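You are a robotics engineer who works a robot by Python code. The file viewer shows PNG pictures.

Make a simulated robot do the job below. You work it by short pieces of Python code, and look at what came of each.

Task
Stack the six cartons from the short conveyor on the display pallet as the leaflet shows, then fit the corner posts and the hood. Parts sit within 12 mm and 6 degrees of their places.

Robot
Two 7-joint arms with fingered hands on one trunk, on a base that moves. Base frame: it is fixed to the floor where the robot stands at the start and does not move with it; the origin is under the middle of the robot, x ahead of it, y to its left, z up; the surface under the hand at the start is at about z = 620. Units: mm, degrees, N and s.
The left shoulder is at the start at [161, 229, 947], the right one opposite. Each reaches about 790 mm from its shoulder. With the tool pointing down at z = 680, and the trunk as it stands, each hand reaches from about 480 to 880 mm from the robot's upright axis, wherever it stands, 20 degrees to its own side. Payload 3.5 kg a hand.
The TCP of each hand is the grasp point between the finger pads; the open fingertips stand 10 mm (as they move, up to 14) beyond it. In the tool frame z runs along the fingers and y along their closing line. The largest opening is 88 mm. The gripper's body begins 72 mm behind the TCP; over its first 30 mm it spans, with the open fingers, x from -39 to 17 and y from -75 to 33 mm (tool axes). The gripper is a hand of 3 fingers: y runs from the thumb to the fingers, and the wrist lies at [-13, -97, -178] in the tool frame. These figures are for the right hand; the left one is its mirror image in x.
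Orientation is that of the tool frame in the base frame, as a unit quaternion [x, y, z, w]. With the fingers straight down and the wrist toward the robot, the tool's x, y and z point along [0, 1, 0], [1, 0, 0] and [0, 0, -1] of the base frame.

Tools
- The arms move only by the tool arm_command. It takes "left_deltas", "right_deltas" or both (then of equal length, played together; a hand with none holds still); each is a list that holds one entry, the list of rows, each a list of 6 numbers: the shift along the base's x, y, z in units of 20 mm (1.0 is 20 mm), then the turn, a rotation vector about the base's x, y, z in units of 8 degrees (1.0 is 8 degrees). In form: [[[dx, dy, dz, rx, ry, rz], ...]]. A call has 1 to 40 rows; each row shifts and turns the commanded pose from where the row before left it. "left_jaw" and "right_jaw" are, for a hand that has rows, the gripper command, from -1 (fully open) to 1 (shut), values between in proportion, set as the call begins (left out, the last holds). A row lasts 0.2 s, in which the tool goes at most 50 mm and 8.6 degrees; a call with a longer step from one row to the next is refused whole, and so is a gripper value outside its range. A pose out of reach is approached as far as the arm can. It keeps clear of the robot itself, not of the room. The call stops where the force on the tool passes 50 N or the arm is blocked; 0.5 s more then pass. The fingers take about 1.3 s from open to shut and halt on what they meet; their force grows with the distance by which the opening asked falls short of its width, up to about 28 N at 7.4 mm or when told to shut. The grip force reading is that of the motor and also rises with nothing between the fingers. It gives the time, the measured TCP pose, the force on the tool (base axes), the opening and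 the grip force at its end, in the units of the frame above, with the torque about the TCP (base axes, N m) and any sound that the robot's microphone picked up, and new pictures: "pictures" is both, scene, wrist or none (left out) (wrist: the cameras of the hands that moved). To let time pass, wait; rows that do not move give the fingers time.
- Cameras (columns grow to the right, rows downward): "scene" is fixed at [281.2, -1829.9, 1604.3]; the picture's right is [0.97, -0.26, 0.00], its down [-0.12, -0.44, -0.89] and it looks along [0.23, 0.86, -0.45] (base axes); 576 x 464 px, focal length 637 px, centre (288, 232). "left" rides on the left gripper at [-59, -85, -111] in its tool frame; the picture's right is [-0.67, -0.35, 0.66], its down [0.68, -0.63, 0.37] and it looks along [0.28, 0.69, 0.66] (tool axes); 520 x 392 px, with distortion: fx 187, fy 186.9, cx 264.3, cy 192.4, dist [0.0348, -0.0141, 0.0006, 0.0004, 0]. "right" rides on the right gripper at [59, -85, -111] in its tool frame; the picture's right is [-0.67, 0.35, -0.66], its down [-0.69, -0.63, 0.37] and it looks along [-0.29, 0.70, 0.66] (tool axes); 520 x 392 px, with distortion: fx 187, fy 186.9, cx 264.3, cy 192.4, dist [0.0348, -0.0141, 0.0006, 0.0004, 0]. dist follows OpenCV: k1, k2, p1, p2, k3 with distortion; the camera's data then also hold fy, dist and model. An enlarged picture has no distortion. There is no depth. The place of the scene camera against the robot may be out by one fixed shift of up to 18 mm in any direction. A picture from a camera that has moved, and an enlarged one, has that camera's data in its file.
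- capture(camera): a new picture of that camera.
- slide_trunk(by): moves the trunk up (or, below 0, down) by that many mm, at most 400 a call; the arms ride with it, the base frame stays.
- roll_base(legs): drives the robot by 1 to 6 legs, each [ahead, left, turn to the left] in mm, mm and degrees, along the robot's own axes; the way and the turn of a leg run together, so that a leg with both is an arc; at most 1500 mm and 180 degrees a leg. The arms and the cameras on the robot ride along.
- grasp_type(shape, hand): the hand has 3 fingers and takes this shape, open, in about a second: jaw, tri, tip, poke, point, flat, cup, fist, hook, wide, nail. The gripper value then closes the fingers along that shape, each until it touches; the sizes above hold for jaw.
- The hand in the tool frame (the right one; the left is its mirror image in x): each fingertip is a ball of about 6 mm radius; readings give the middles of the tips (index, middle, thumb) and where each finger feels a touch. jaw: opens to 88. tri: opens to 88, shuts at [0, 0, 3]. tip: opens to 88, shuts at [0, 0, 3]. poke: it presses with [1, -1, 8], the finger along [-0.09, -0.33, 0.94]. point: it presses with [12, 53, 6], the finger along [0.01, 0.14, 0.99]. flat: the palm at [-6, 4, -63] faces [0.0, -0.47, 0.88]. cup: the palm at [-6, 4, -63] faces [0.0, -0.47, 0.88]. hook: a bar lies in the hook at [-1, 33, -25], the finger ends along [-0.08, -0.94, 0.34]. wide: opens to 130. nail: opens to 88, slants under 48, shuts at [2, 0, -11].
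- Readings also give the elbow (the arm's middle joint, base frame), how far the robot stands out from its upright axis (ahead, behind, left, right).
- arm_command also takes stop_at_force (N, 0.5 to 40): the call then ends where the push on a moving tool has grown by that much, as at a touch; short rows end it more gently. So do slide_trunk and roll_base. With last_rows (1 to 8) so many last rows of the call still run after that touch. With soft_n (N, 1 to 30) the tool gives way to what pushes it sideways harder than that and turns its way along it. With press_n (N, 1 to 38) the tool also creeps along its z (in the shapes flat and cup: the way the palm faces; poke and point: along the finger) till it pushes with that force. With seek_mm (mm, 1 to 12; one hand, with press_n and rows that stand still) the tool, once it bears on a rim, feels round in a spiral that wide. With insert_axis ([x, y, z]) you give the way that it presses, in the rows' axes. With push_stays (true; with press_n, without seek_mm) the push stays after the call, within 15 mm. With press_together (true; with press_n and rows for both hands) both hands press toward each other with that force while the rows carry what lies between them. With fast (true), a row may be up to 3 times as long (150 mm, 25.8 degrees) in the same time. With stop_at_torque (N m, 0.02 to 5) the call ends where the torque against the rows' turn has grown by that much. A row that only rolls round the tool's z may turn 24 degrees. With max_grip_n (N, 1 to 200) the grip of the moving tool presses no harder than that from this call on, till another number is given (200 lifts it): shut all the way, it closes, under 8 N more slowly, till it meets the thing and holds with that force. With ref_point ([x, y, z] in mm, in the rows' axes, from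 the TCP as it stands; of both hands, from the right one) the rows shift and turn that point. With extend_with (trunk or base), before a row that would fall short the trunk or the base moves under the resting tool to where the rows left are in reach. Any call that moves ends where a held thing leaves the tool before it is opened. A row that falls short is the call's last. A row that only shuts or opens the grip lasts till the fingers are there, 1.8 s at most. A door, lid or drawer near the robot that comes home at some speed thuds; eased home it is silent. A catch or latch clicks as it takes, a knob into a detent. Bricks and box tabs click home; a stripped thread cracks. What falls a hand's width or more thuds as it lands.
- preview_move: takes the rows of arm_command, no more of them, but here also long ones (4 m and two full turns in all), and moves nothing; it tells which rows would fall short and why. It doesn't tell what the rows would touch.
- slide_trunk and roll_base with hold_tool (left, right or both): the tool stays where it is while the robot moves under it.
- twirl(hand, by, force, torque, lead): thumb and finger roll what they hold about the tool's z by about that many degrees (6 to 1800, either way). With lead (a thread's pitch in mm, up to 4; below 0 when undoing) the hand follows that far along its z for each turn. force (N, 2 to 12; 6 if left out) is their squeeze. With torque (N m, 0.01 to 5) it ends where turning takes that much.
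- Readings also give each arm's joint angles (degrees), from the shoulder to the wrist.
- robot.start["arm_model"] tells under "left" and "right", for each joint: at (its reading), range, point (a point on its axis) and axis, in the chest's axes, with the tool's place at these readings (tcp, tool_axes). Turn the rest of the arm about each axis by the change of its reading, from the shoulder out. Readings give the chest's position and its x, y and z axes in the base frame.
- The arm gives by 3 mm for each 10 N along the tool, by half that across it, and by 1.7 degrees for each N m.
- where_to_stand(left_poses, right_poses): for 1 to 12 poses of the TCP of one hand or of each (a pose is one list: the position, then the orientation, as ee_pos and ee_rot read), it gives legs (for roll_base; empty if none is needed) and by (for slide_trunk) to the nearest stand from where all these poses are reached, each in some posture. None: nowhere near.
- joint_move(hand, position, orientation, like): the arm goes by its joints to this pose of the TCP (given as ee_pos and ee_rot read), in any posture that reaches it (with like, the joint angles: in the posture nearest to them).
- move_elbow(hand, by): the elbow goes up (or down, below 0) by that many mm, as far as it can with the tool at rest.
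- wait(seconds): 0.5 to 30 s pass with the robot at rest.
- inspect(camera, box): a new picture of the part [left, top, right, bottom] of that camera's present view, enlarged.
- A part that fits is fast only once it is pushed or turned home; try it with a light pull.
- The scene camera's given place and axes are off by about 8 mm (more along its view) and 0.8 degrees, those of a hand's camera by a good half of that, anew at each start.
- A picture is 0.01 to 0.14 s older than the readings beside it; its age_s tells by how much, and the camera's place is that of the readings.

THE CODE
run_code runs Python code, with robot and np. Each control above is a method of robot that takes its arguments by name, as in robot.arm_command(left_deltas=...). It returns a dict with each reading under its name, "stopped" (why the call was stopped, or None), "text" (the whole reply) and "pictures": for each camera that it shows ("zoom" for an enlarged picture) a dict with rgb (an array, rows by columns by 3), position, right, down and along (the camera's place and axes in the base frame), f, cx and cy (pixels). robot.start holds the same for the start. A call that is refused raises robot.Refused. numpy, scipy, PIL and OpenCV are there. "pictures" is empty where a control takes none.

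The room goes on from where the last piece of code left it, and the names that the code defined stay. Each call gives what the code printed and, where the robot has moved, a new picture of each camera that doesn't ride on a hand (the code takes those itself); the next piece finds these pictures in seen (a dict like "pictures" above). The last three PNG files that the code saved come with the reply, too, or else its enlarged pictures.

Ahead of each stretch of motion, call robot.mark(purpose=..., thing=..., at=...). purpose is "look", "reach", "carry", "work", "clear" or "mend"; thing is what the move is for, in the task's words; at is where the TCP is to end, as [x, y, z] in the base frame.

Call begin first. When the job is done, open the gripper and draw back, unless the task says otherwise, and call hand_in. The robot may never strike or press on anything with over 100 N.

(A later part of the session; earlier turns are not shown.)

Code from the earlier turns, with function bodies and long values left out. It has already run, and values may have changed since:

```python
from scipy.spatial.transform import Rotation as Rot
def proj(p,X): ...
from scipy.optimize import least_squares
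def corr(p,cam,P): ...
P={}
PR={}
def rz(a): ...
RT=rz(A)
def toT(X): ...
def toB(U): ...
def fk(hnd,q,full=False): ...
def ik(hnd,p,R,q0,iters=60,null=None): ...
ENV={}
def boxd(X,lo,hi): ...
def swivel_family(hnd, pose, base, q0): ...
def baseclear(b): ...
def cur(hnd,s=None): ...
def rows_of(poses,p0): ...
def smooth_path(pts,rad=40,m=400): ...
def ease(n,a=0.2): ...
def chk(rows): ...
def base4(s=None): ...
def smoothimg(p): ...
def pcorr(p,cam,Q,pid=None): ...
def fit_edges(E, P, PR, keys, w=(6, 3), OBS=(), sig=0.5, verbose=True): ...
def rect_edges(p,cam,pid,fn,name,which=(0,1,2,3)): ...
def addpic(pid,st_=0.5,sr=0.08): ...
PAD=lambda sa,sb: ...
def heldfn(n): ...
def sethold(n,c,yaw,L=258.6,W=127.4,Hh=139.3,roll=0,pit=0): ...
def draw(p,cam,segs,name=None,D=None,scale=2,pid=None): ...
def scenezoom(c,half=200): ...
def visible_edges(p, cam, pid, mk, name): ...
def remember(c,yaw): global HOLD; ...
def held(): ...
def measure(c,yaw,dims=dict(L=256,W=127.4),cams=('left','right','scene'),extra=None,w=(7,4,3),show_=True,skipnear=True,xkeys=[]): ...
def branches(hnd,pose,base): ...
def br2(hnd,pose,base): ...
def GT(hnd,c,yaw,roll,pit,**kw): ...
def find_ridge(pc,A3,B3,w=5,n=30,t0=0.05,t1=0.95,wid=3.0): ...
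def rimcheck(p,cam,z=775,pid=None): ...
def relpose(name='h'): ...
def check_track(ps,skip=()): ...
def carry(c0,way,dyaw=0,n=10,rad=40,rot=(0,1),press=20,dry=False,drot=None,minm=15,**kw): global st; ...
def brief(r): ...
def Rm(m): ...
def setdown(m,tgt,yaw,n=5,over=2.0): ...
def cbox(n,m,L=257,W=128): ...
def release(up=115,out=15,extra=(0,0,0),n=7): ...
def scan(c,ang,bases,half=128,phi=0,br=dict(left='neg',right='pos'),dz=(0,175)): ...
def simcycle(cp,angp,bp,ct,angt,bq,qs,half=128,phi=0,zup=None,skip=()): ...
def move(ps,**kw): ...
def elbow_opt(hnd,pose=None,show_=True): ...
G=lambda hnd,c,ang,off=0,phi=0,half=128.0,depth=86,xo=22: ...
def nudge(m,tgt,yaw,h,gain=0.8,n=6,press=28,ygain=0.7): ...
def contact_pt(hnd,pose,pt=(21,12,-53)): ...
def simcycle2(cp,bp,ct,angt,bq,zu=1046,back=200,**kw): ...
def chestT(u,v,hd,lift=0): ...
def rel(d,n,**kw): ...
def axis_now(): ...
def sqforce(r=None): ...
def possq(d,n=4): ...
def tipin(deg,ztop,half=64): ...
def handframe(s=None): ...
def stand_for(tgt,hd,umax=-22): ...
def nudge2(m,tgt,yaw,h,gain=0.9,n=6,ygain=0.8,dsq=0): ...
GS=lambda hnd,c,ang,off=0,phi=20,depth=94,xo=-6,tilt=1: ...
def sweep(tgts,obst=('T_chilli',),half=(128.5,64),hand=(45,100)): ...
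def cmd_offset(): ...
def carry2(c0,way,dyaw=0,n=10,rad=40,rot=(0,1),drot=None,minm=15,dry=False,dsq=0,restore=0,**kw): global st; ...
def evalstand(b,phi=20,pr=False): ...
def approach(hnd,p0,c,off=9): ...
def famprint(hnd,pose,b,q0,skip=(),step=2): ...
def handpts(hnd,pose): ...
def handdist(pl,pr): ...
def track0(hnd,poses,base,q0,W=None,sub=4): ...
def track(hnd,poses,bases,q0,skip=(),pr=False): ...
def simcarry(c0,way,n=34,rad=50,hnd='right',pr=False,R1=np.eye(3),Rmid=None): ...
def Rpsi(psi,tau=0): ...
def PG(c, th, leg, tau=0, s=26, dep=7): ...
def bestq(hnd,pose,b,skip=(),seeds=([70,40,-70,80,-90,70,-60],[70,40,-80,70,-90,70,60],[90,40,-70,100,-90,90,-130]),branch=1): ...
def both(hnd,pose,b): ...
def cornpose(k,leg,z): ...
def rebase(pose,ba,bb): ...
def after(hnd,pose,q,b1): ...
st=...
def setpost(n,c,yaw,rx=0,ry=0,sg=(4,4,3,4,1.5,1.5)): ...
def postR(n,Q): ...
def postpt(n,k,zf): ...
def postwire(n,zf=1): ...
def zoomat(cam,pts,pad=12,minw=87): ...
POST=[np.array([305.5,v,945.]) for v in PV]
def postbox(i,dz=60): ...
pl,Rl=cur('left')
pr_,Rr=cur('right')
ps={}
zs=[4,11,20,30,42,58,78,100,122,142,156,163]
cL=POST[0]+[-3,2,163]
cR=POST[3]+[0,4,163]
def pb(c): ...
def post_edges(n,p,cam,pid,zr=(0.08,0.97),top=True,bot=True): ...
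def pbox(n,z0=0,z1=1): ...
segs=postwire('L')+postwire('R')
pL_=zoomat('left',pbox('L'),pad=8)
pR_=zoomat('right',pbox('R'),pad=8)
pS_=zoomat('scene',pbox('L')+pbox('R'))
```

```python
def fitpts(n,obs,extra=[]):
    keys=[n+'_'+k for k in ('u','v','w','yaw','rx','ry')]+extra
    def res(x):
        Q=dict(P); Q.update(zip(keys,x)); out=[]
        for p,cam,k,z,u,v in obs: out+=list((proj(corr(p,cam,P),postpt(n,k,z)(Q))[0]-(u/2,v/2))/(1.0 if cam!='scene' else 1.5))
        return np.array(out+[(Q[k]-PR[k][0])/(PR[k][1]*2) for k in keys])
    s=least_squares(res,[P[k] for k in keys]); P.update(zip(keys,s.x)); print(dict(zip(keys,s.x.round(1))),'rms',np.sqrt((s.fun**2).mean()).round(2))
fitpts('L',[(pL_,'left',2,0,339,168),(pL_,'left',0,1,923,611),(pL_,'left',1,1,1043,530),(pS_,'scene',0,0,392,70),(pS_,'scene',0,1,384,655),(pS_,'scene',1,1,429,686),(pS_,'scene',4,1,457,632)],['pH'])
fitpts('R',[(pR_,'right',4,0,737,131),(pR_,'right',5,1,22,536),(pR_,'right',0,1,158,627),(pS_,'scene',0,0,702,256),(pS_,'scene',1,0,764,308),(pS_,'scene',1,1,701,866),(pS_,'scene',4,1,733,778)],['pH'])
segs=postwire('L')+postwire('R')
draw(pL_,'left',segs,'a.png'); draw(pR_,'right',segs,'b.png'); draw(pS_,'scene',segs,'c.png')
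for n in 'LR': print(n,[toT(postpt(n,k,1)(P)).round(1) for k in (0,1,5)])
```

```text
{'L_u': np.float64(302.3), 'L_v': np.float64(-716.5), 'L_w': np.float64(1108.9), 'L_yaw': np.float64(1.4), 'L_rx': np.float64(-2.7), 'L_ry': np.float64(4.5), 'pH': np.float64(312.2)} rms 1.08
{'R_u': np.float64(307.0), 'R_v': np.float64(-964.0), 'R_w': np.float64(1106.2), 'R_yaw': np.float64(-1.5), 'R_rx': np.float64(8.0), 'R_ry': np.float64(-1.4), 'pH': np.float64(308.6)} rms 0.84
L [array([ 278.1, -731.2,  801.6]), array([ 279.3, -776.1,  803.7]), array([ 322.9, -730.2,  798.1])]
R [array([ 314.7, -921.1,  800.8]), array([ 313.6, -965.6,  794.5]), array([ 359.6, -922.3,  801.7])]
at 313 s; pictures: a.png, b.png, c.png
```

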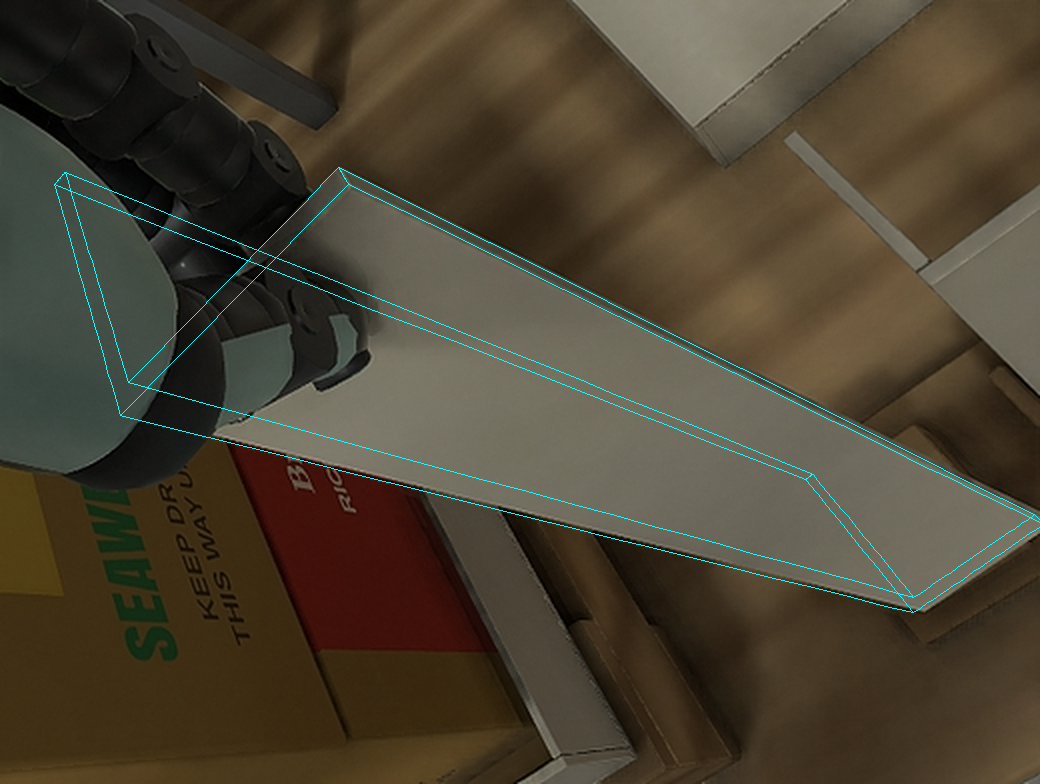

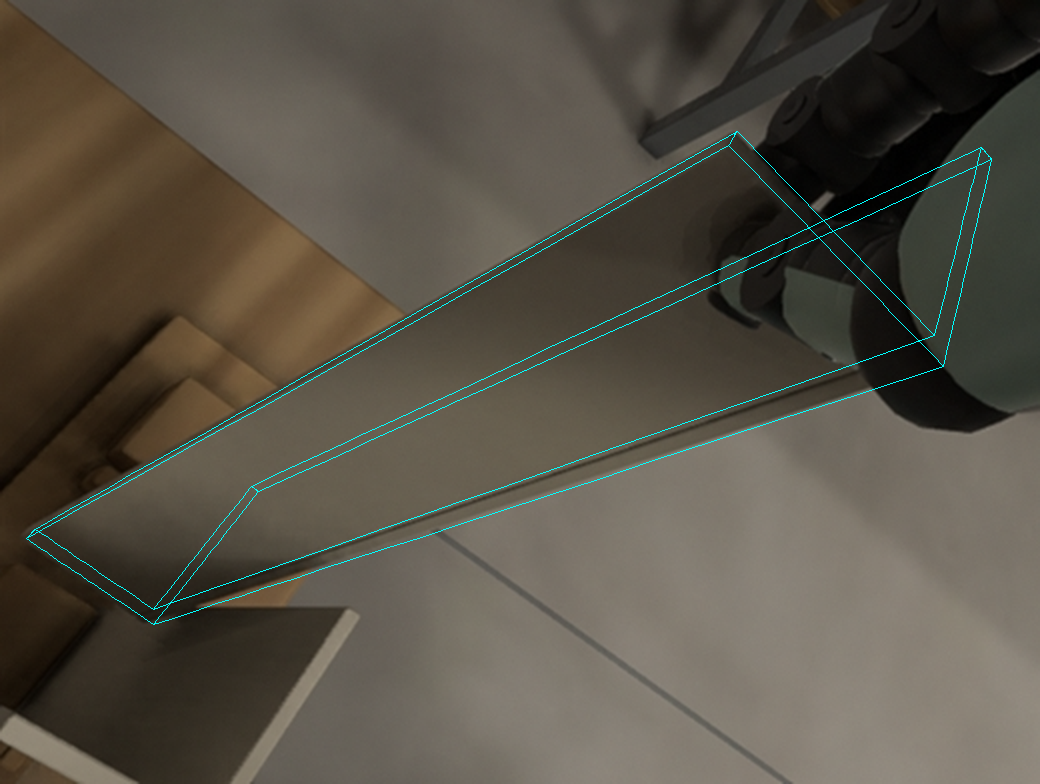

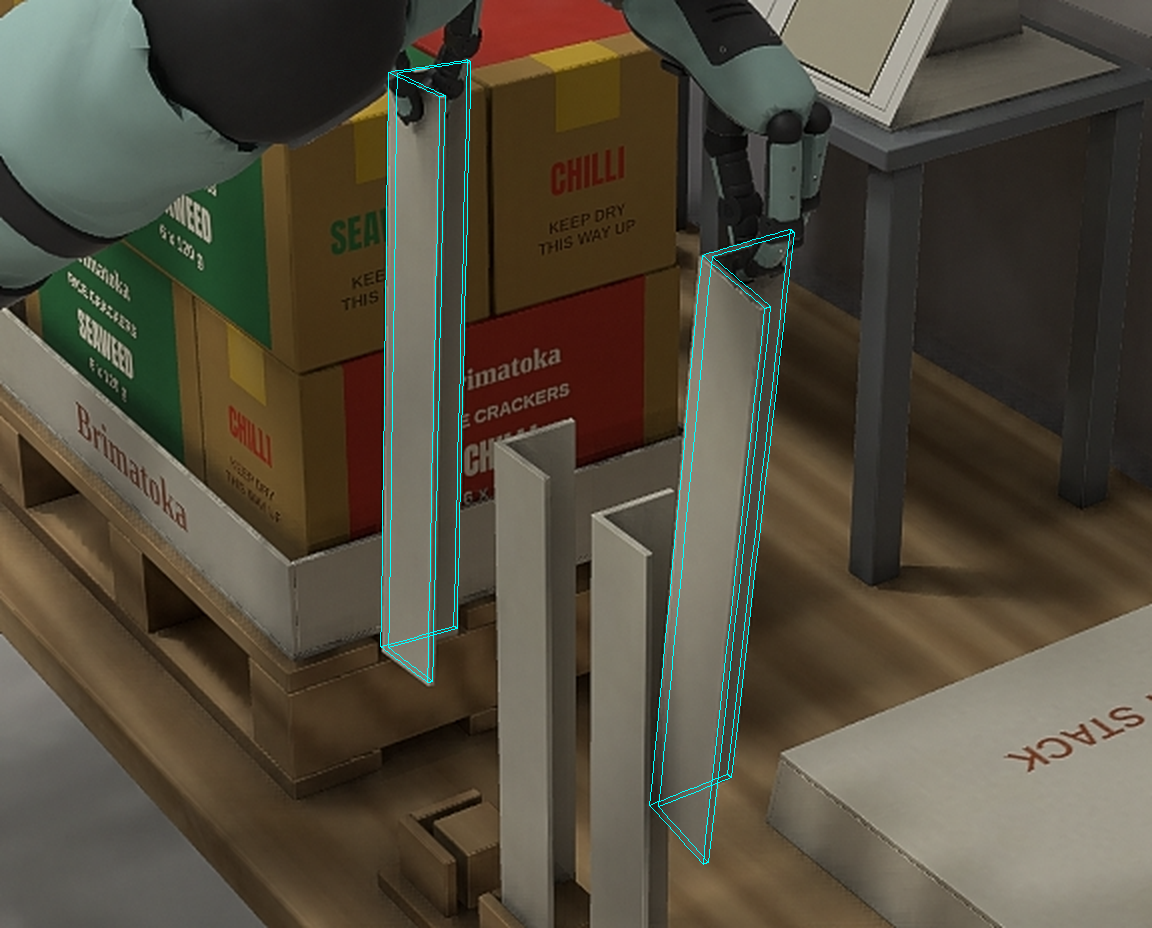

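```python
P['pH']=311.
INH={}
def inhand(hnd,n):
    p,R=cur(hnd); c=np.array([P[n+'_u'],P[n+'_v'],P[n+'_w']]); INH[hnd]=(R.T@(c-p),R.T@postR(n,P)); print(hnd,'post in hand',INH[hnd][0].round(1),'axis',INH[hnd][1][:,2].round(3))
def postnow(hnd,pose=None):
    p,R=pose or cur(hnd); return p+R@INH[hnd][0],R@INH[hnd][1]
def handfor(hnd,c,Rp):
    R=Rp@INH[hnd][1].T; return np.array(c)-R@INH[hnd][0],R
inhand('left','L'); inhand('right','R')
def postpts(c,Rp): return np.array([c+Rp@np.array([x,y,-z]) for x,y in ((0,0),(0,-45),(45,0)) for z in np.linspace(0,311,9)])
def postclear(hnd,poses,skip=()):
    out=[]
    for ps_ in poses:
        X_=postpts(*postnow(hnd,ps_)); out.append(min((int(boxd(X_,*ENV[n]).min()),n) for n in ENV if n not in skip))
    return out
for k in ('post0','post3'): ENV.pop(k,None)
def turnpath(p0,way,dyaw,n,tiltR=None,rad=60,rot=(0,1),tr=(0,0.2)):
    # TCP path with a turn about the vertical of any size; tiltR (tool axes) is blended in over the share tr
    f,L=smooth_path([p0[0]]+[np.array(w_,float) for w_ in way],rad); rv=np.zeros(3) if tiltR is None else Rot.from_matrix(tiltR).as_rotvec(); out=[]
    for t in ease(n):
        a=np.clip((t-rot[0])/(rot[1]-rot[0]),0,1); b=np.clip((t-tr[0])/(tr[1]-tr[0]),0,1)
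        out.append((f(t),rz(dyaw*a)@p0[1]@Rot.from_rotvec(rv*b).as_matrix()))
    return out
def uptilt(hnd,fx=1,fy=1):
    a=INH[hnd][1][:,2]  # post axis in tool axes, (0,0,-1) when straight
    rv=np.cross(a,[0,0,-1.]); return Rot.from_rotvec(rv*[fx,fy,0]).as_matrix()
n=38
psL=turnpath(cur('left'),[[222,-690,1103],[205,-400,1103],[215,-120,1103]],270,n,uptilt('left',1,0),rot=(0.0,1))
pr_,Rr=cur('right')
psR=turnpath(cur('right'),[pr_+[48,-5,2]],0,8,uptilt('right',1,0),tr=(0,1)); psR=psR+[psR[-1]]*(n-8)
print(chk(rows_of(psL,cur('left'))),chk(rows_of(psR,cur('right'))))
q,info=track('left',psL,[base4()]*n,st['left_joint angles'],pr=True); print(info)
q,info=track('right',psR[:9],[base4()]*9,st['right_joint angles']); print(q.round(0),info)
print(postclear('left',psL)[::3]); print(postclear('right',psR[:9]))
print(postnow('left',psL[-1]),postnow('right',psR[-1]))
```

```text
left post in hand [25.4 -2.7 -8. ] axis [ 0.1  0.1 -1. ]
right post in hand [-27.6  -2.6  -5.4] axis [-0.   0.1 -1. ]
(np.float64(20.3), np.float64(8.3)) (np.float64(7.0), np.float64(1.2))
[ 149.   21.  -95.   80. -107.   92. -117.] 0 50 (249, 'T_seaweed', 6) (224, 'T_seaweed', 8)
[ 150.   21.  -96.   81. -107.   94. -115.] 0 50 (253, 'T_seaweed', 6) (225, 'T_seaweed', 8)
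[ 151.   20.  -96.   82. -106.   97. -111.] 0 49 (257, 'T_seaweed', 6) (228, 'T_seaweed', 8)
[ 153.   20.  -97.   83. -106.  100. -108.] 0 49 (263, 'T_seaweed', 6) (231, 'T_seaweed', 8)
[ 155.   20.  -98.   85. -105.  104. -103.] 0 44 (270, 'T_seaweed', 6) (235, 'T_seaweed', 8)
[ 157.   19.  -99.   86. -104.  109.  -99.] 0 37 (277, 'T_seaweed', 6) (239, 'T_seaweed', 8)
[ 159.   19. -100.   88. -103.  114.  -94.] 0 31 (281, 'T_seaweed', 6) (241, 'T_seaweed', 8)
[ 160.   20. -101.   89. -101.  118.  -90.] 0 29 (282, 'T_seaweed', 6) (240, 'T_seaweed', 8)
[ 161.   21. -103.   90. -100.  123.  -87.] 0 29 (280, 'T_seaweed', 6) (236, 'T_seaweed', 8)
[ 162.   22. -105.   91.  -98.  126.  -83.] 0 33 (273, 'T_seaweed', 7) (228, 'T_seaweed', 8)
[ 162.   23. -107.   92.  -97.  130.  -80.] 0 40 (262, 'T_seaweed', 7) (219, 'T_seaweed', 8)
[ 161.   25. -109.   93.  -96.  133.  -77.] 0 48 (251, 'T_seaweed', 7) (208, 'T_seaweed', 9)
[ 161.   28. -111.   94.  -94.  136.  -73.] 0 58 (239, 'T_seaweed', 7) (192, 'T_seaweed', 9)
[ 160.   30. -113.   95.  -93.  138.  -69.] 0 68 (228, 'T_seaweed', 7) (178, 'T_seaweed', 9)
[ 159.   33. -115.   96.  -92.  140.  -65.] 0 73 (218, 'T_seaweed', 7) (170, 'T_seaweed', 9)
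[ 158.   36. -117.   97.  -90.  142.  -61.] 0 79 (210, 'T_seaweed', 7) (166, 'T_seaweed', 9)
[ 158.   40. -118.   98.  -89.  143.  -56.] 0 85 (204, 'T_seaweed', 7) (166, 'T_seaweed', 9)
[ 157.   43. -120.   99.  -88.  144.  -51.] 0 92 (201, 'T_seaweed', 7) (166, 'T_seaweed', 9)
[ 156.   47. -122.  100.  -86.  145.  -46.] 0 100 (200, 'T_seaweed', 7) (166, 'T_seaweed', 9)
[ 155.   52. -123.  101.  -85.  145.  -41.] 0 108 (199, 'T_seaweed', 7) (166, 'T_seaweed', 9)
[ 155.   56. -125.  101.  -84.  145.  -35.] 0 116 (198, 'T_seaweed', 7) (166, 'T_seaweed', 9)
[ 155.   60. -127.  101.  -83.  145.  -30.] 0 124 (198, 'T_seaweed', 7) (166, 'T_seaweed', 9)
[ 155.   65. -129.  101.  -82.  145.  -25.] 0 132 (198, 'T_seaweed', 7) (166, 'T_seaweed', 9)
[ 155.   69. -131.  100.  -81.  145.  -20.] 0 140 (198, 'T_seaweed', 7) (166, 'T_seaweed', 8)
[ 155.   73. -133.   99.  -81.  145.  -15.] 0 148 (198, 'T_seaweed', 7) (166, 'T_seaweed', 8)
[ 155.   78. -135.   98.  -80.  145.  -10.] 0 155 (198, 'T_sesame', 7) (167, 'T_seaweed', 8)
[ 156.   82. -137.   96.  -80.  145.   -5.] 0 162 (198, 'T_sesame', 7) (167, 'T_sesame', 8)
[ 157.   86. -138.   94.  -80.  144.    0.] 0 168 (198, 'T_sesame', 7) (167, 'T_sesame', 8)
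[ 158.   90. -139.   92.  -80.  144.    6.] 0 174 (199, 'T_sesame', 7) (168, 'T_sesame', 8)
[ 159.   94. -140.   90.  -81.  143.   12.] 0 179 (202, 'T_sesame', 7) (169, 'T_sesame', 8)
[ 161.   98. -141.   88.  -82.  142.   17.] 0 184 (210, 'T_sesame', 7) (174, 'T_sesame', 8)
[ 162.  101. -141.   85.  -83.  141.   23.] 0 188 (221, 'T_sesame', 7) (183, 'T_sesame', 8)
[ 163.  104. -141.   83.  -84.  141.   29.] 0 192 (233, 'T_sesame', 7) (193, 'T_sesame', 8)
[ 164.  107. -140.   81.  -86.  140.   33.] 0 194 (244, 'T_sesame', 7) (203, 'T_sesame', 8)
[ 165.  109. -140.   80.  -87.  139.   37.] 0 196 (254, 'T_sesame', 7) (211, 'T_sesame', 8)
[ 166.  110. -139.   79.  -88.  138.   40.] 0 197 (261, 'T_sesame', 6) (218, 'T_sesame', 8)
[ 166.  111. -139.   78.  -89.  138.   42.] 0 198 (266, 'T_sesame', 6) (224, 'T_sesame', 8)
[ 167.  112. -138.   77.  -90.  138.   44.] 0 199 (269, 'T_sesame', 6) (227, 'T_sesame', 8)
{'err': np.float64(0.2), 'margin': 3, 'self': 29, 'env': (166, 'T_seaweed', 8)}
[ 141.   68. -120.   86. -144.  138. -113.] {'err': np.float64(0.0), 'margin': 20, 'self': 138, 'env': (242, 'post2', 8)}
[(37, 'post1'), (55, 'post1'), (73, 'pallet'), (68, 'pallet'), (51, 'pallet'), (55, 'pallet'), (64, 'pallet'), (76, 'pallet'), (83, 'pallet'), (78, 'pallet'), (74, 'pallet'), (76, 'pallet'), (72, 'pallet')]
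[(-5, 'post2'), (1, 'post2'), (8, 'post2'), (15, 'post2'), (22, 'post2'), (29, 'post2'), (37, 'post2'), (40, 'post2'), (40, 'post2')]
(array([ 240.4, -116.6, 1110.9]), array([[ 0.,  1.,  0.],
       [-1.,  0., -0.],
       [-0., -0.,  1.]])) (array([ 355. , -968.2, 1107.8]), array([[ 1.,  0., -0.],
       [-0.,  1., -0.],
       [ 0.,  0.,  1.]]))
at 313 s; pictures: none, as the robot has not moved
```

```python
c_,Rc=chestT(*base4())
fam=swivel_family('left',cur('left'),base4(),st['left_joint angles'])
print(toT(st['left_elbow']))
for way,rot in (([[222,-690,1103],[205,-400,1103],[215,-120,1103]],(0,1)),([[225,-640,1100],[205,-380,1100],[215,-120,1100]],(0.08,1))):
  psL=turnpath(cur('left'),way,270,40,uptilt('left',1,0),rot=rot)
  for q0 in fam:
    if not -97<q0[2]<-68: continue
    q,info=track('left',psL,[base4()]*40,q0); print(q0.round(0),(c_+Rc@fk('left',q0,True)[2][3]).round(0),q.round(0),info)
```

```text
[ 137.5 -451.6 1309.9]
[ 148.   21.  -95.   79. -107.   91. -119.] [ 140. -452. 1307.] [ 167.  112. -138.   77.  -90.  138.   44.] {'err': np.float64(0.2), 'margin': 3, 'self': 29, 'env': (166, 'T_seaweed', 8)}
[ 145.   21.  -91.   79. -112.   95. -120.] [ 150. -450. 1297.] [ 149.  112. -121.   78.  -88.  137.   44.] {'err': np.float64(0.1), 'margin': 11, 'self': 38, 'env': (166, 'T_seaweed', 8)}
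[ 143.   21.  -88.   79. -117.   99. -122.] [ 159. -447. 1288.] [ 131.  112. -104.   79.  -86.  137.   44.] {'err': np.float64(0.1), 'margin': 5, 'self': 47, 'env': (166, 'T_seaweed', 8)}
[ 140.   21.  -84.   79. -122.  103. -123.] [ 167. -446. 1278.] [121. 112. -94.  79. -85. 136.  44.] {'err': np.float64(0.3), 'margin': 0, 'self': 49, 'env': (166, 'T_seaweed', 8)}
[ 138.   20.  -80.   79. -127.  107. -125.] [ 174. -445. 1268.] [121. 112. -94.  79. -85. 136.  44.] {'err': np.float64(0.3), 'margin': 0, 'self': 49, 'env': (166, 'T_seaweed', 8)}
[ 135.   20.  -77.   79. -132.  111. -127.] [ 181. -445. 1257.] [121. 112. -94.  79. -85. 136.  44.] {'err': np.float64(0.3), 'margin': 0, 'self': 50, 'env': (166, 'T_seaweed', 8)}
[ 133.   19.  -74.   79. -137.  115. -130.] [ 187. -446. 1247.] [121. 112. -94.  79. -85. 136.  44.] {'err': np.float64(0.3), 'margin': 0, 'self': 51, 'env': (166, 'T_seaweed', 8)}
[ 131.   18.  -70.   79. -142.  119. -132.] [ 192. -447. 1236.] [121. 112. -94.  79. -85. 136.  44.] {'err': np.float64(0.3), 'margin': 0, 'self': 51, 'env': (166, 'T_seaweed', 8)}
[ 148.   21.  -95.   79. -107.   91. -119.] [ 140. -452. 1307.] [ 165.  112. -137.   78.  -89.  137.   44.] {'err': np.float64(0.2), 'margin': 5, 'self': 47, 'env': (163, 'T_seaweed', 8)}
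[ 145.   21.  -91.   79. -112.   95. -120.] [ 150. -450. 1297.] [ 149.  112. -122.   78.  -88.  136.   44.] {'err': np.float64(0.2), 'margin': 10, 'self': 53, 'env': (163, 'T_seaweed', 8)}
[ 143.   21.  -88.   79. -117.   99. -122.] [ 159. -447. 1288.] [ 133.  112. -106.   79.  -86.  136.   44.] {'err': np.float64(0.1), 'margin': 2, 'self': 54, 'env': (163, 'T_seaweed', 8)}
[ 140.   21.  -84.   79. -122.  103. -123.] [ 167. -446. 1278.] [ 128.  112. -102.   79.  -86.  136.   44.] {'err': np.float64(0.3), 'margin': 0, 'self': 55, 'env': (163, 'T_seaweed', 8)}
[ 138.   20.  -80.   79. -127.  107. -125.] [ 174. -445. 1268.] [ 128.  112. -102.   79.  -86.  136.   44.] {'err': np.float64(0.3), 'margin': 0, 'self': 57, 'env': (163, 'T_seaweed', 8)}
[ 135.   20.  -77.   79. -132.  111. -127.] [ 181. -445. 1257.] [ 128.  112. -102.   79.  -86.  136.   44.] {'err': np.float64(0.3), 'margin': 0, 'self': 58, 'env': (163, 'T_seaweed', 8)}
[ 133.   19.  -74.   79. -137.  115. -130.] [ 187. -446. 1247.] [ 128.  112. -102.   79.  -86.  136.   44.] {'err': np.float64(0.3), 'margin': 0, 'self': 59, 'env': (163, 'T_seaweed', 8)}
[ 131.   18.  -70.   79. -142.  119. -132.] [ 192. -447. 1236.] [ 128.  112. -102.   79.  -86.  136.   44.] {'err': np.float64(0.3), 'margin': 0, 'self': 60, 'env': (163, 'T_seaweed', 8)}
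at 313 s; pictures: none, as the robot has not moved
```

```python
psL=turnpath(cur('left'),[[225,-640,1100],[205,-380,1100],[215,-120,1100]],270,40,uptilt('left',1,0),rot=(0.06,1))
psR=turnpath(cur('right'),[pr_+[50,-8,2]],0,8,uptilt('right',1,0),tr=(0,1)); psR=psR+[psR[-1]]*32
print(chk(rows_of(psL,cur('left'))),min(postclear('left',psL)[2:]))
r=move(dict(left=psL,right=psR))
for hnd in ('left','right'): print(hnd,st[hnd+'_fingertips'],st[hnd+'_grip_force'])
def predpost(hnd,n,sg=(1.5,1.5,1.5,3,4,4)):
    c,Rp=postnow(hnd); a=Rp[:,2]; rv=np.cross([0,0,1.],a); rv=rv/max(np.linalg.norm(rv),1e-9)*np.arcsin(np.linalg.norm(rv))
    Y_=Rot.from_rotvec(rv).as_matrix().T@Rp; return setpost(n,c,np.degrees(np.arctan2(Y_[1,0],Y_[0,0])),*np.degrees(rv[:2]),sg=sg)
predpost('left','L'); predpost('right','R'); segs=postwire('L')+postwire('R')
pL_=zoomat('left',pbox('L'),pad=14); draw(pL_,'left',segs,'a.png')
pR_=zoomat('right',pbox('R'),pad=14); draw(pR_,'right',segs,'b.png')
```

```text
(np.float64(18.9), np.float64(8.4)) (40, 'pallet')
stopped: None t 322.3 base [-167.6 -596.4   -0.1] trunk [-170.0, 285.0]
  left [ 217.3 -120.2 1096.8] F [-0.8 -0.1 -0.8] q [ 144.  111. -120.   79.  -85.  134.   44.] op 0.0 28.1
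  right [ 384.3 -978.1 1103.6] F [-0.2 -0.6 -0.8] q [ 140.   68. -120.   86. -143.  136. -113.] op 0.0 28.0
  * left_touch [[-4.8, 1.3, 3.3], [10.2, 1.0, 2.6], [1.2, -3.4, 1.8]]
  * right_touch [[5.1, 1.0, 3.0], [-9.2, 0.9, 3.1], [-0.4, -3.8, 1.1]]
   err left [ 2.3 -0.2 -3.2] [-0.5  0.4 -0.5]
   err right [-0.2 -3.6  0.8] [-0.   0.2 -0.2]
left [[-5.0, 4.2, 2.8], [8.5, 4.9, 4.2], [1.5, -6.2, 2.4]] 28.1
right [[5.5, 3.8, 2.8], [-9.9, 4.1, 2.5], [0.9, -5.6, 1.9]] 28.0
at 322 s; pictures: scene, a.png, b.png
```

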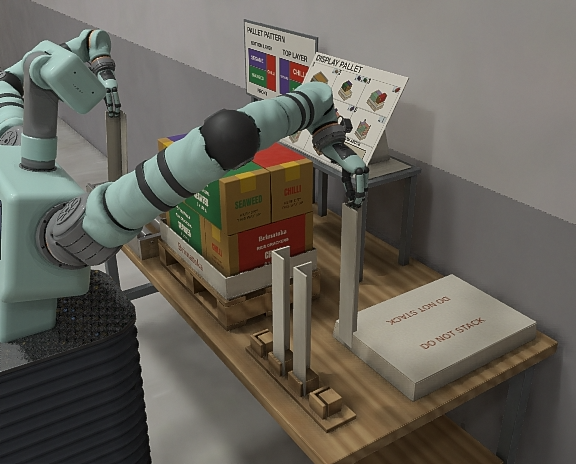

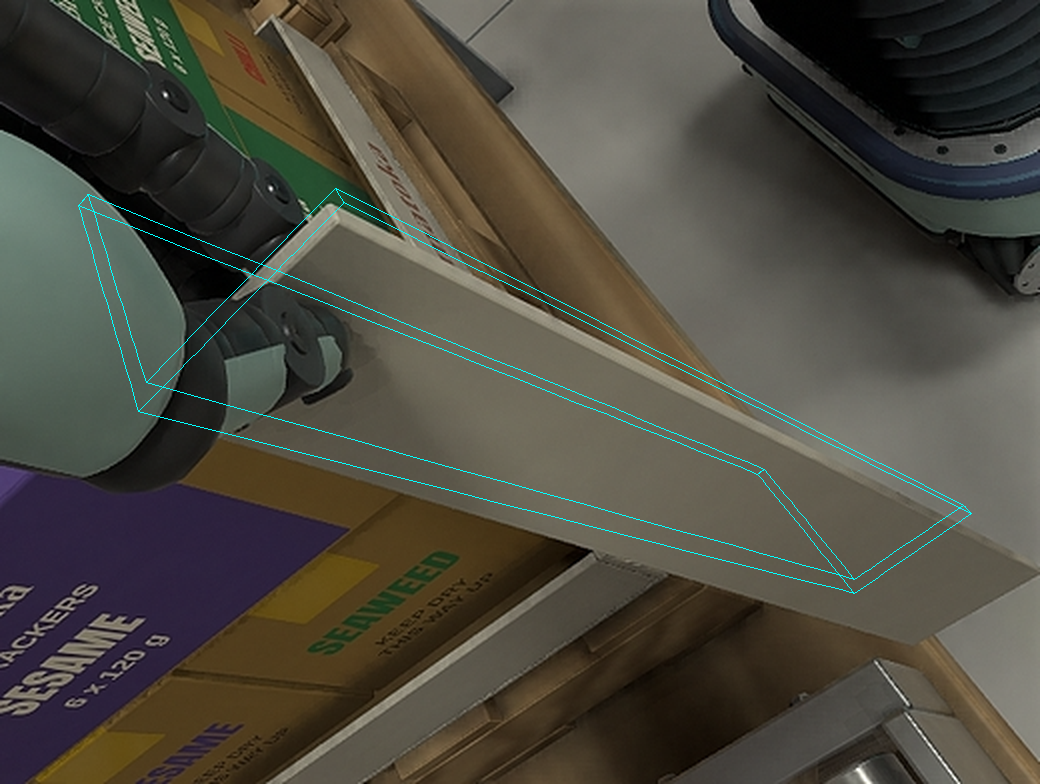

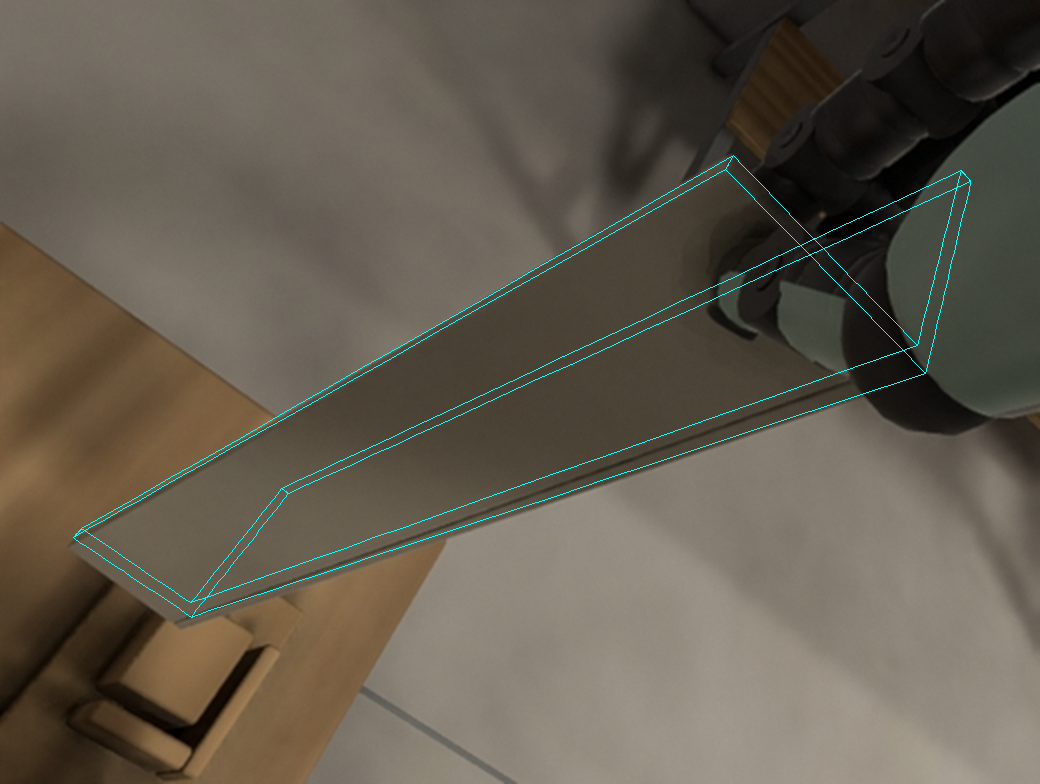

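```python
def mpost(hnd,n,w=(22,9,4),name='a.png',zr=(0.15,0.95),bot=True,pred=True,scene=False,pic=None,extra=None,xk=[],sg=(1.5,1.5,1.0,2,4,4)):
    keys=predpost(hnd,n,sg) if pred else [n+'_'+k for k in ('u','v','w','yaw','rx','ry')]
    p=pic or zoomat(hnd,pbox(n),pad=14); E=post_edges(n,p,hnd,None,zr,bot=bot)
    if scene:
        p2=zoomat('scene',pbox(n),pad=8); keys=keys+addpic('qs',4,0.03); E+=post_edges(n,p2,'scene','qs',zr,bot=bot)
    if extra: E+=extra(p)
    sd,D=fit_edges(E,P,PR,keys+xk,w=w,sig=0.25)
    print(' '.join(f"{k}={P[k]:.1f}±{sd[k]:.1f}" for k in keys[:6]+xk),'| bottom',toT(postpt(n,0,1)(P)).round(1))
    draw(p,hnd,postwire(n)+[(e[3](P),e[4](P)) for e in E if e[0] is p],name,D=D)
    if scene: draw(p2,'scene',postwire(n),'c.png',D=D,pid='qs')
    return p
predpost('left','L',sg=(1.5,1.5,1,2,4,4))
fitpts('L',[(pL_,'left',2,0,331,204),(pL_,'left',0,1,917,646),(pL_,'left',1,1,1043,572),(pL_,'left',1,0,339,220)])
inhand('left','L')
mpost('left','L',w=(8,4)); inhand('left','L')
mpost('right','R',name='b.png',w=(10,5,3)); inhand('right','R')
for hnd in ('left','right'): print(np.degrees(Rot.from_matrix(uptilt(hnd)).as_rotvec()))
```

```text
{'L_u': np.float64(244.4), 'L_v': np.float64(-116.6), 'L_w': np.float64(1103.8), 'L_yaw': np.float64(-91.1), 'L_rx': np.float64(3.3), 'L_ry': np.float64(4.2)} rms 0.55
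left post in hand [27.1 -3.2 -7.4] axis [ 0.1  0.1 -1. ]
edges 3 of 3 median |res| 0.28 outliers []
L_u=244.6±0.8 L_v=-118.3±1.0 L_w=1103.7±1.0 L_yaw=-92.3±0.6 L_rx=3.5±0.2 L_ry=4.2±0.2 | bottom [222.1 -99.3 794.1]
left post in hand [27.3 -1.5 -7.2] axis [ 0.1  0.1 -1. ]
edges 3 of 3 median |res| 0.6 outliers [(None, 'rightv0', [4.0, 0.0])]
R_u=355.9±0.8 R_v=-975.2±1.5 R_w=1108.6±1.0 R_yaw=-2.4±0.9 R_rx=0.8±0.3 R_ry=-1.9±0.2 | bottom [ 366.4 -971.   797.8]
right post in hand [-28.5  -2.2  -5.3] axis [-0.   0.2 -1. ]
[-8.2  4.   0. ]
[-8.7 -2.1  0. ]
at 322 s; pictures: a.png, b.png
```

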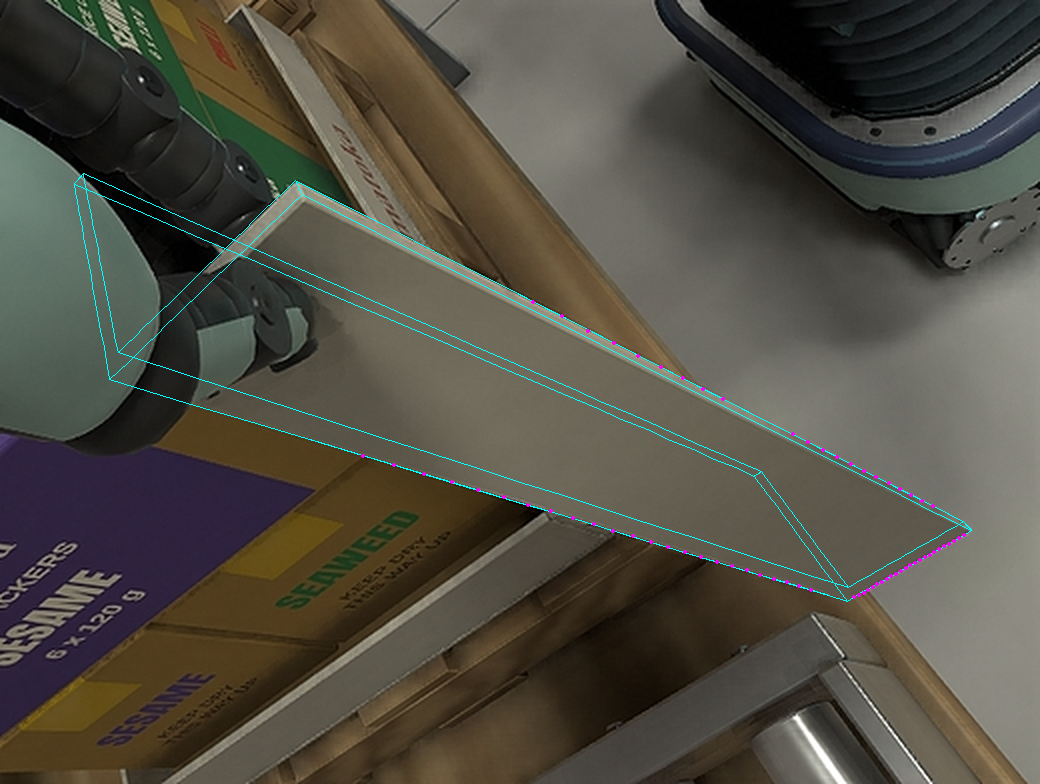

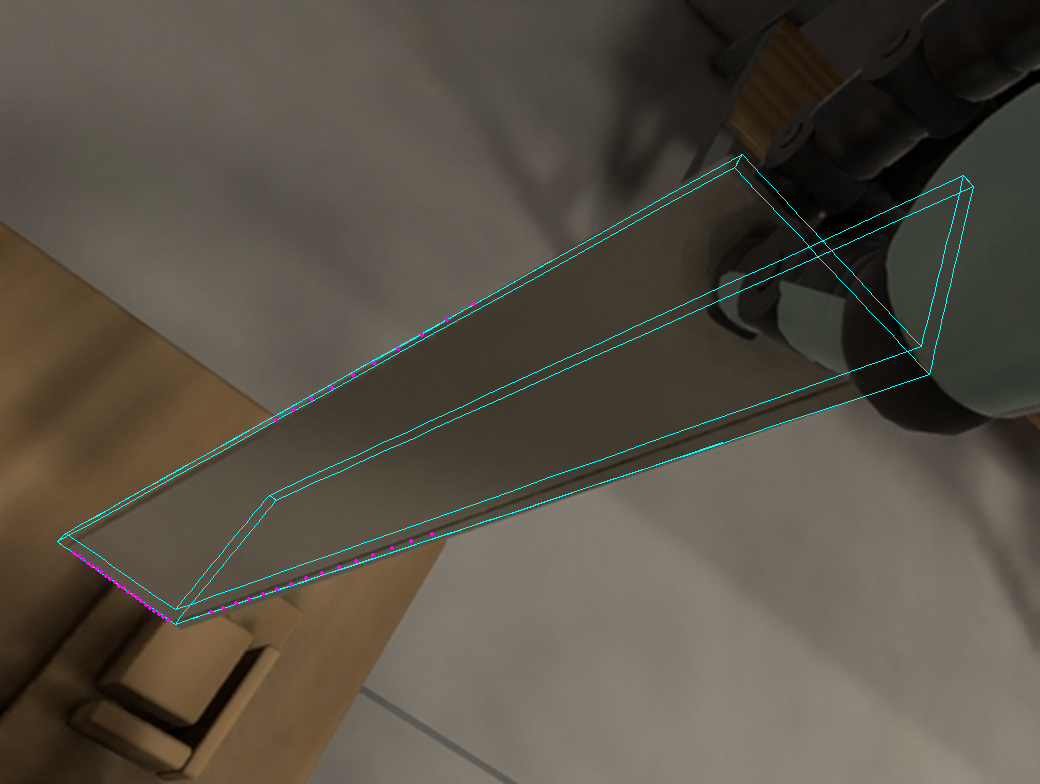

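```python
b0=base4()
def after(hnd,b1):
    pose=cur(hnd); pz=rebase((pose[0]+[0,0,b1[3]-b0[3]],pose[1]),b0,b1); c,Rc=chestT(*b1)
    q,e=ik(hnd,Rc.T@(pz[0]-c),Rc.T@pz[1],st[hnd+'_joint angles']); return pz,q
def topath(hnd,p0,way,goal,dyaw,n,rad=50,rot=(0,1)):
    # like turnpath, ending exactly in the hand pose goal
    tiltR=(rz(dyaw)@p0[1]).T@goal[1]
    return turnpath(p0,list(way)+[goal[0]],dyaw,n,tiltR,rad=rad,rot=rot,tr=(0.1,0.9))
for b1 in [(-15,-420,0,130),(-5,-420,0,130),(-15,-450,0,130),(-15,-440,5,130)]:
    print(b1,baseclear(b1))
    pz,q=after('left',b1); goal=handfor('left',[585,-170,1106],rz(-90)); pth=topath('left',pz,[[520,-110,1100]],goal,0,16)
    g2=handfor('left',[575,-185,1045],rz(-90)); q,info=track('left',pth+[g2],[b1]*17,q); print('  L',pz[0].round(0),q.round(0),info,min(postclear('left',pth)))
    pz,q=after('right',b1); goal=handfor('right',[585,-603,1106],rz(180)); pth=topath('right',pz,[[440,-770,1100],[450,-690,1100],[540,-650,1100]],goal,-180,28,rot=(0.05,0.92))
    g2=handfor('right',[575,-588.5,1045],rz(180)); q,info=track('right',pth+[g2],[b1]*29,q); print('  R',pz[0].round(0),q.round(0),info,min(postclear('right',pth)),chk(rows_of(pth,pz)))
```

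```text
(-15, -420, 0, 130) (447, 85)
  L [ 369.   57. 1097.] [ 126.   76. -114.   81.  -39.   76.   78.] {'err': np.float64(0.1), 'margin': 26, 'self': 153, 'env': (120, 'T_sesame', 8)} (5, 'T_sesame')
  R [ 538. -800. 1104.] [ 143.   58. -145.   79.   -8.   74.   60.] {'err': np.float64(56.0), 'margin': 0, 'self': 106, 'env': (120, 'T_chilli', 8)} (2, 'B_chilli') (np.float64(12.8), np.float64(8.5))
(-5, -420, 0, 130) (445, 75)
  L [ 379.   57. 1097.] [ 127.   77. -114.   84.  -40.   75.   79.] {'err': np.float64(0.1), 'margin': 26, 'self': 155, 'env': (120, 'T_sesame', 8)} (6, 'B_sesame')
  R [ 548. -800. 1104.] [ 144.   59. -145.   83.   -8.   72.   62.] {'err': np.float64(33.8), 'margin': 0, 'self': 113, 'env': (120, 'T_chilli', 8)} (3, 'B_chilli') (np.float64(13.2), np.float64(8.5))
(-15, -450, 0, 130) (417, 85)
  L [ 369.   27. 1097.] [ 125.   77. -114.   78.  -41.   81.   73.] {'err': np.float64(0.1), 'margin': 26, 'self': 155, 'env': (120, 'T_sesame', 8)} (6, 'T_sesame')
  R [ 538. -830. 1104.] [ 144.   54. -145.   80.   -4.   71.   62.] {'err': np.float64(31.3), 'margin': 0, 'self': 106, 'env': (120, 'T_chilli', 8)} (2, 'T_chilli') (np.float64(13.5), np.float64(8.5))
(-15, -440, 5, 130) (443, 79)
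  L [ 326.   69. 1097.] [ 123.   68. -112.   72.  -39.   81.   72.] {'err': np.float64(0.1), 'margin': 26, 'self': 141, 'env': (120, 'T_sesame', 8)} (4, 'T_sesame')
  R [ 569. -771. 1104.] [ 140.   70. -134.   86.  -22.   68.   74.] {'err': np.float64(33.9), 'margin': 0, 'self': 124, 'env': (120, 'T_chilli', 8)} (2, 'T_chilli') (np.float64(13.7), np.float64(8.8))
at 322 s; pictures: none, as the robot has not moved
```

```python
b1=(-10,-420,0,130); pz,q=after('right',b1); goal=handfor('right',[585,-603,1106],rz(180))
pth=topath('right',pz,[[440,-770,1100],[450,-690,1100],[540,-650,1100]],goal,-180,28,rot=(0.05,0.92))
track('right',pth[::2],[b1]*14,q,pr=True)
for L in (180,230):
  for u_ in (-10,5):
    b1=(u_,-420,0,L); pz,q=after('right',b1)
    pz=(pz[0]-[0,0,L-130],pz[1]); c,Rc=chestT(*b1); q,e=ik('right',Rc.T@(pz[0]-c),Rc.T@pz[1],q)
    pth=topath('right',pz,[[440,-770,1100],[450,-690,1100],[540,-650,1100]],goal,-180,28,rot=(0.05,0.92))
    q2,info=track('right',pth+[handfor('right',[575,-588.5,1045],rz(180))],[b1]*29,q); print(b1,q.round(0),q2.round(0),info)
```

```text
[ 141.   68. -121.   86. -143.  137. -114.] 0 139 (186, 'T_seaweed', 0) (186, 'T_seaweed', 0)
[ 143.   70. -121.   89. -144.  139. -112.] 0 140 (190, 'T_seaweed', 0) (188, 'T_chilli', 9)
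[ 145.   66. -126.   87. -143.  150. -109.] 0 134 (188, 'T_seaweed', 0) (188, 'T_seaweed', 0)
[ 147.   63. -133.   83. -140.  161. -106.] 0 129 (187, 'T_seaweed', 0) (187, 'T_seaweed', 0)
[ 150.   59. -142.   81. -127.  164.  -96.] 0 122 (188, 'T_seaweed', 0) (188, 'T_seaweed', 0)
[ 152.   54. -147.   78. -113.  164.  -85.] 17 115 (186, 'T_seaweed', 0) (186, 'T_seaweed', 0)
[ 150.   51. -147.   73. -102.  164.  -75.] 42 110 (181, 'T_seaweed', 0) (181, 'T_seaweed', 0)
[ 146.   52. -147.   67.  -90.  164.  -56.] 24 113 (176, 'T_seaweed', 0) (176, 'T_seaweed', 0)
[ 142.   55. -143.   63.  -72.  156.  -26.] 0 120 (172, 'T_seaweed', 0) (172, 'T_seaweed', 0)
[ 140.   56. -143.   60.  -52.  140.    1.] 0 122 (171, 'T_seaweed', 0) (171, 'T_seaweed', 0)
[ 142.   58. -145.   62.  -34.  121.   25.] 0 124 (174, 'T_seaweed', 0) (174, 'T_seaweed', 0)
[ 145.   59. -147.   68.  -20.  100.   47.] 0 126 (182, 'T_seaweed', 0) (182, 'T_seaweed', 0)
[ 147.   59. -147.   72.  -14.   87.   60.] 0 125 (185, 'T_seaweed', 0) (185, 'T_seaweed', 0)
[ 147.   58. -146.   71.  -13.   87.   60.] 0 122 (182, 'T_seaweed', 0) (181, 'T_chilli', 8)
(-10, -420, 0, 180) [ 128.   66. -116.   85. -142.  131. -106.] [ 99.  66. -83.  79. -57.  77.  87.] {'err': np.float64(0.3), 'margin': 0, 'self': 126, 'env': (120, 'T_chilli', 8)}
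(5, -420, 0, 180) [ 128.   66. -116.   85. -142.  131. -106.] [ 92.  68. -72.  84. -65.  78.  93.] {'err': np.float64(0.3), 'margin': 0, 'self': 132, 'env': (120, 'T_chilli', 8)}
(-10, -420, 0, 230) [ 116.   62. -112.   83. -142.  125.  -99.] [  67.   49.  -37.   73. -101.   98.   88.] {'err': np.float64(0.3), 'margin': 0, 'self': 140, 'env': (120, 'T_chilli', 8)}
(5, -420, 0, 230) [ 116.   62. -112.   83. -142.  125.  -99.] [  62.   46.  -28.   78. -111.  105.   89.] {'err': np.float64(0.3), 'margin': 0, 'self': 141, 'env': (106, 'post1', 3)}
at 322 s; pictures: none, as the robot has not moved
```

```python
def turn2(p0,way,goal,psi0,dyaw,n,rad=50,rot=(0,1),t1=0.25,t2=0.7,mid=(0,0,0)):
    # yaw from psi0 by dyaw; the hand's lean goes from its present value to mid and on to that of goal
    f,L=smooth_path([p0[0]]+[np.array(w_,float) for w_ in way]+[goal[0]],rad)
    r0=Rot.from_matrix(Rpsi(psi0).T@p0[1]).as_rotvec(); r1=Rot.from_matrix(Rpsi(psi0+dyaw).T@goal[1]).as_rotvec(); rm=np.radians(mid); out=[]
    for t in ease(n):
        a=np.clip((t-rot[0])/(rot[1]-rot[0]),0,1); rv=np.array([np.interp(t,[0,t1,t2,1],[r0[i],rm[i],rm[i],r1[i]]) for i in range(3)])
        out.append((f(t),Rpsi(psi0+dyaw*a)@Rot.from_rotvec(rv).as_matrix()))
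    return out
def after2(hnd,b1):
    pz=rebase(cur(hnd),b0,b1); c,Rc=chestT(*b1); q,e=ik(hnd,Rc.T@(pz[0]-c),Rc.T@pz[1],st[hnd+'_joint angles']); return pz,q
goalR=handfor('right',[590,-608,1106],rz(180)); goalL=handfor('left',[585,-170,1106],rz(-90))
for L in (180,215):
  for u_,v_ in ((-5,-420),(-5,-470)):
    b1=(u_,v_,0,L); pz,q=after2('right',b1)
    for way in ([[440,-770,1090],[450,-690,1090],[540,-660,1100]],[[500,-750,1090],[520,-680,1095]]):
        pth=turn2(pz,way,goalR,-90,-180,28,rot=(0.03,0.95))
        q2,info=track('right',pth+[handfor('right',[575,-588.5,1045],rz(180))],[b1]*29,q); print(b1,q2.round(0),info,min(postclear('right',pth)))
    pz,q=after2('left',b1); pth=topath('left',pz,[[520,-110,1100]],goalL,0,16)
    q2,info=track('left',pth+[handfor('left',[575,-185,1045],rz(-90))],[b1]*17,q); print('   L',q2.round(0),info)
```

```text
(-5, -420, 0, 180) [  67.   43.  -16.   79. -125.  120.   88.] {'err': np.float64(0.3), 'margin': 0, 'self': 141, 'env': (52, 'post1', 3)} (5, 'T_chilli')
(-5, -420, 0, 180) [ 78.  60. -47.  80. -87.  93.  95.] {'err': np.float64(0.3), 'margin': 0, 'self': 124, 'env': (120, 'T_chilli', 8)} (2, 'T_chilli')
   L [ 119.   72. -119.   81.  -32.   69.   72.] {'err': np.float64(0.1), 'margin': 19, 'self': 154, 'env': (120, 'T_sesame', 8)}
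(-5, -470, 0, 180) [  68.   33.  -12.   80. -136.  124.   90.] {'err': np.float64(0.3), 'margin': 0, 'self': 137, 'env': (35, 'post1', 3)} (6, 'T_chilli')
(-5, -470, 0, 180) [  73.   46.  -30.   81. -109.  104.  100.] {'err': np.float64(0.3), 'margin': 0, 'self': 123, 'env': (79, 'post1', 3)} (3, 'T_chilli')
   L [ 117.   75. -120.   76.  -34.   77.   64.] {'err': np.float64(0.1), 'margin': 19, 'self': 159, 'env': (120, 'T_sesame', 8)}
(-5, -420, 0, 215) [  61.   32.   -5.   76. -145.  131.   76.] {'err': np.float64(0.3), 'margin': 0, 'self': 142, 'env': (58, 'post1', 3)} (5, 'T_chilli')
(-5, -420, 0, 215) [  64.   44.  -23.   76. -117.  111.   87.] {'err': np.float64(0.3), 'margin': 0, 'self': 133, 'env': (89, 'post1', 3)} (2, 'T_chilli')
   L [ 113.   67. -121.   77.  -27.   66.   67.] {'err': np.float64(0.1), 'margin': 13, 'self': 154, 'env': (120, 'T_sesame', 8)}
(-5, -470, 0, 215) [  62.   24.   -3.   77. -154.  133.   78.] {'err': np.float64(0.3), 'margin': 0, 'self': 128, 'env': (46, 'post1', 3)} (6, 'T_chilli')
(-5, -470, 0, 215) [  63.   32.  -14.   77. -135.  119.   88.] {'err': np.float64(0.3), 'margin': 0, 'self': 131, 'env': (60, 'post1', 3)} (3, 'T_chilli')
   L [ 111.   70. -123.   72.  -28.   74.   59.] {'err': np.float64(0.1), 'margin': 13, 'self': 158, 'env': (120, 'T_sesame', 8)}
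at 322 s; pictures: none, as the robot has not moved
```

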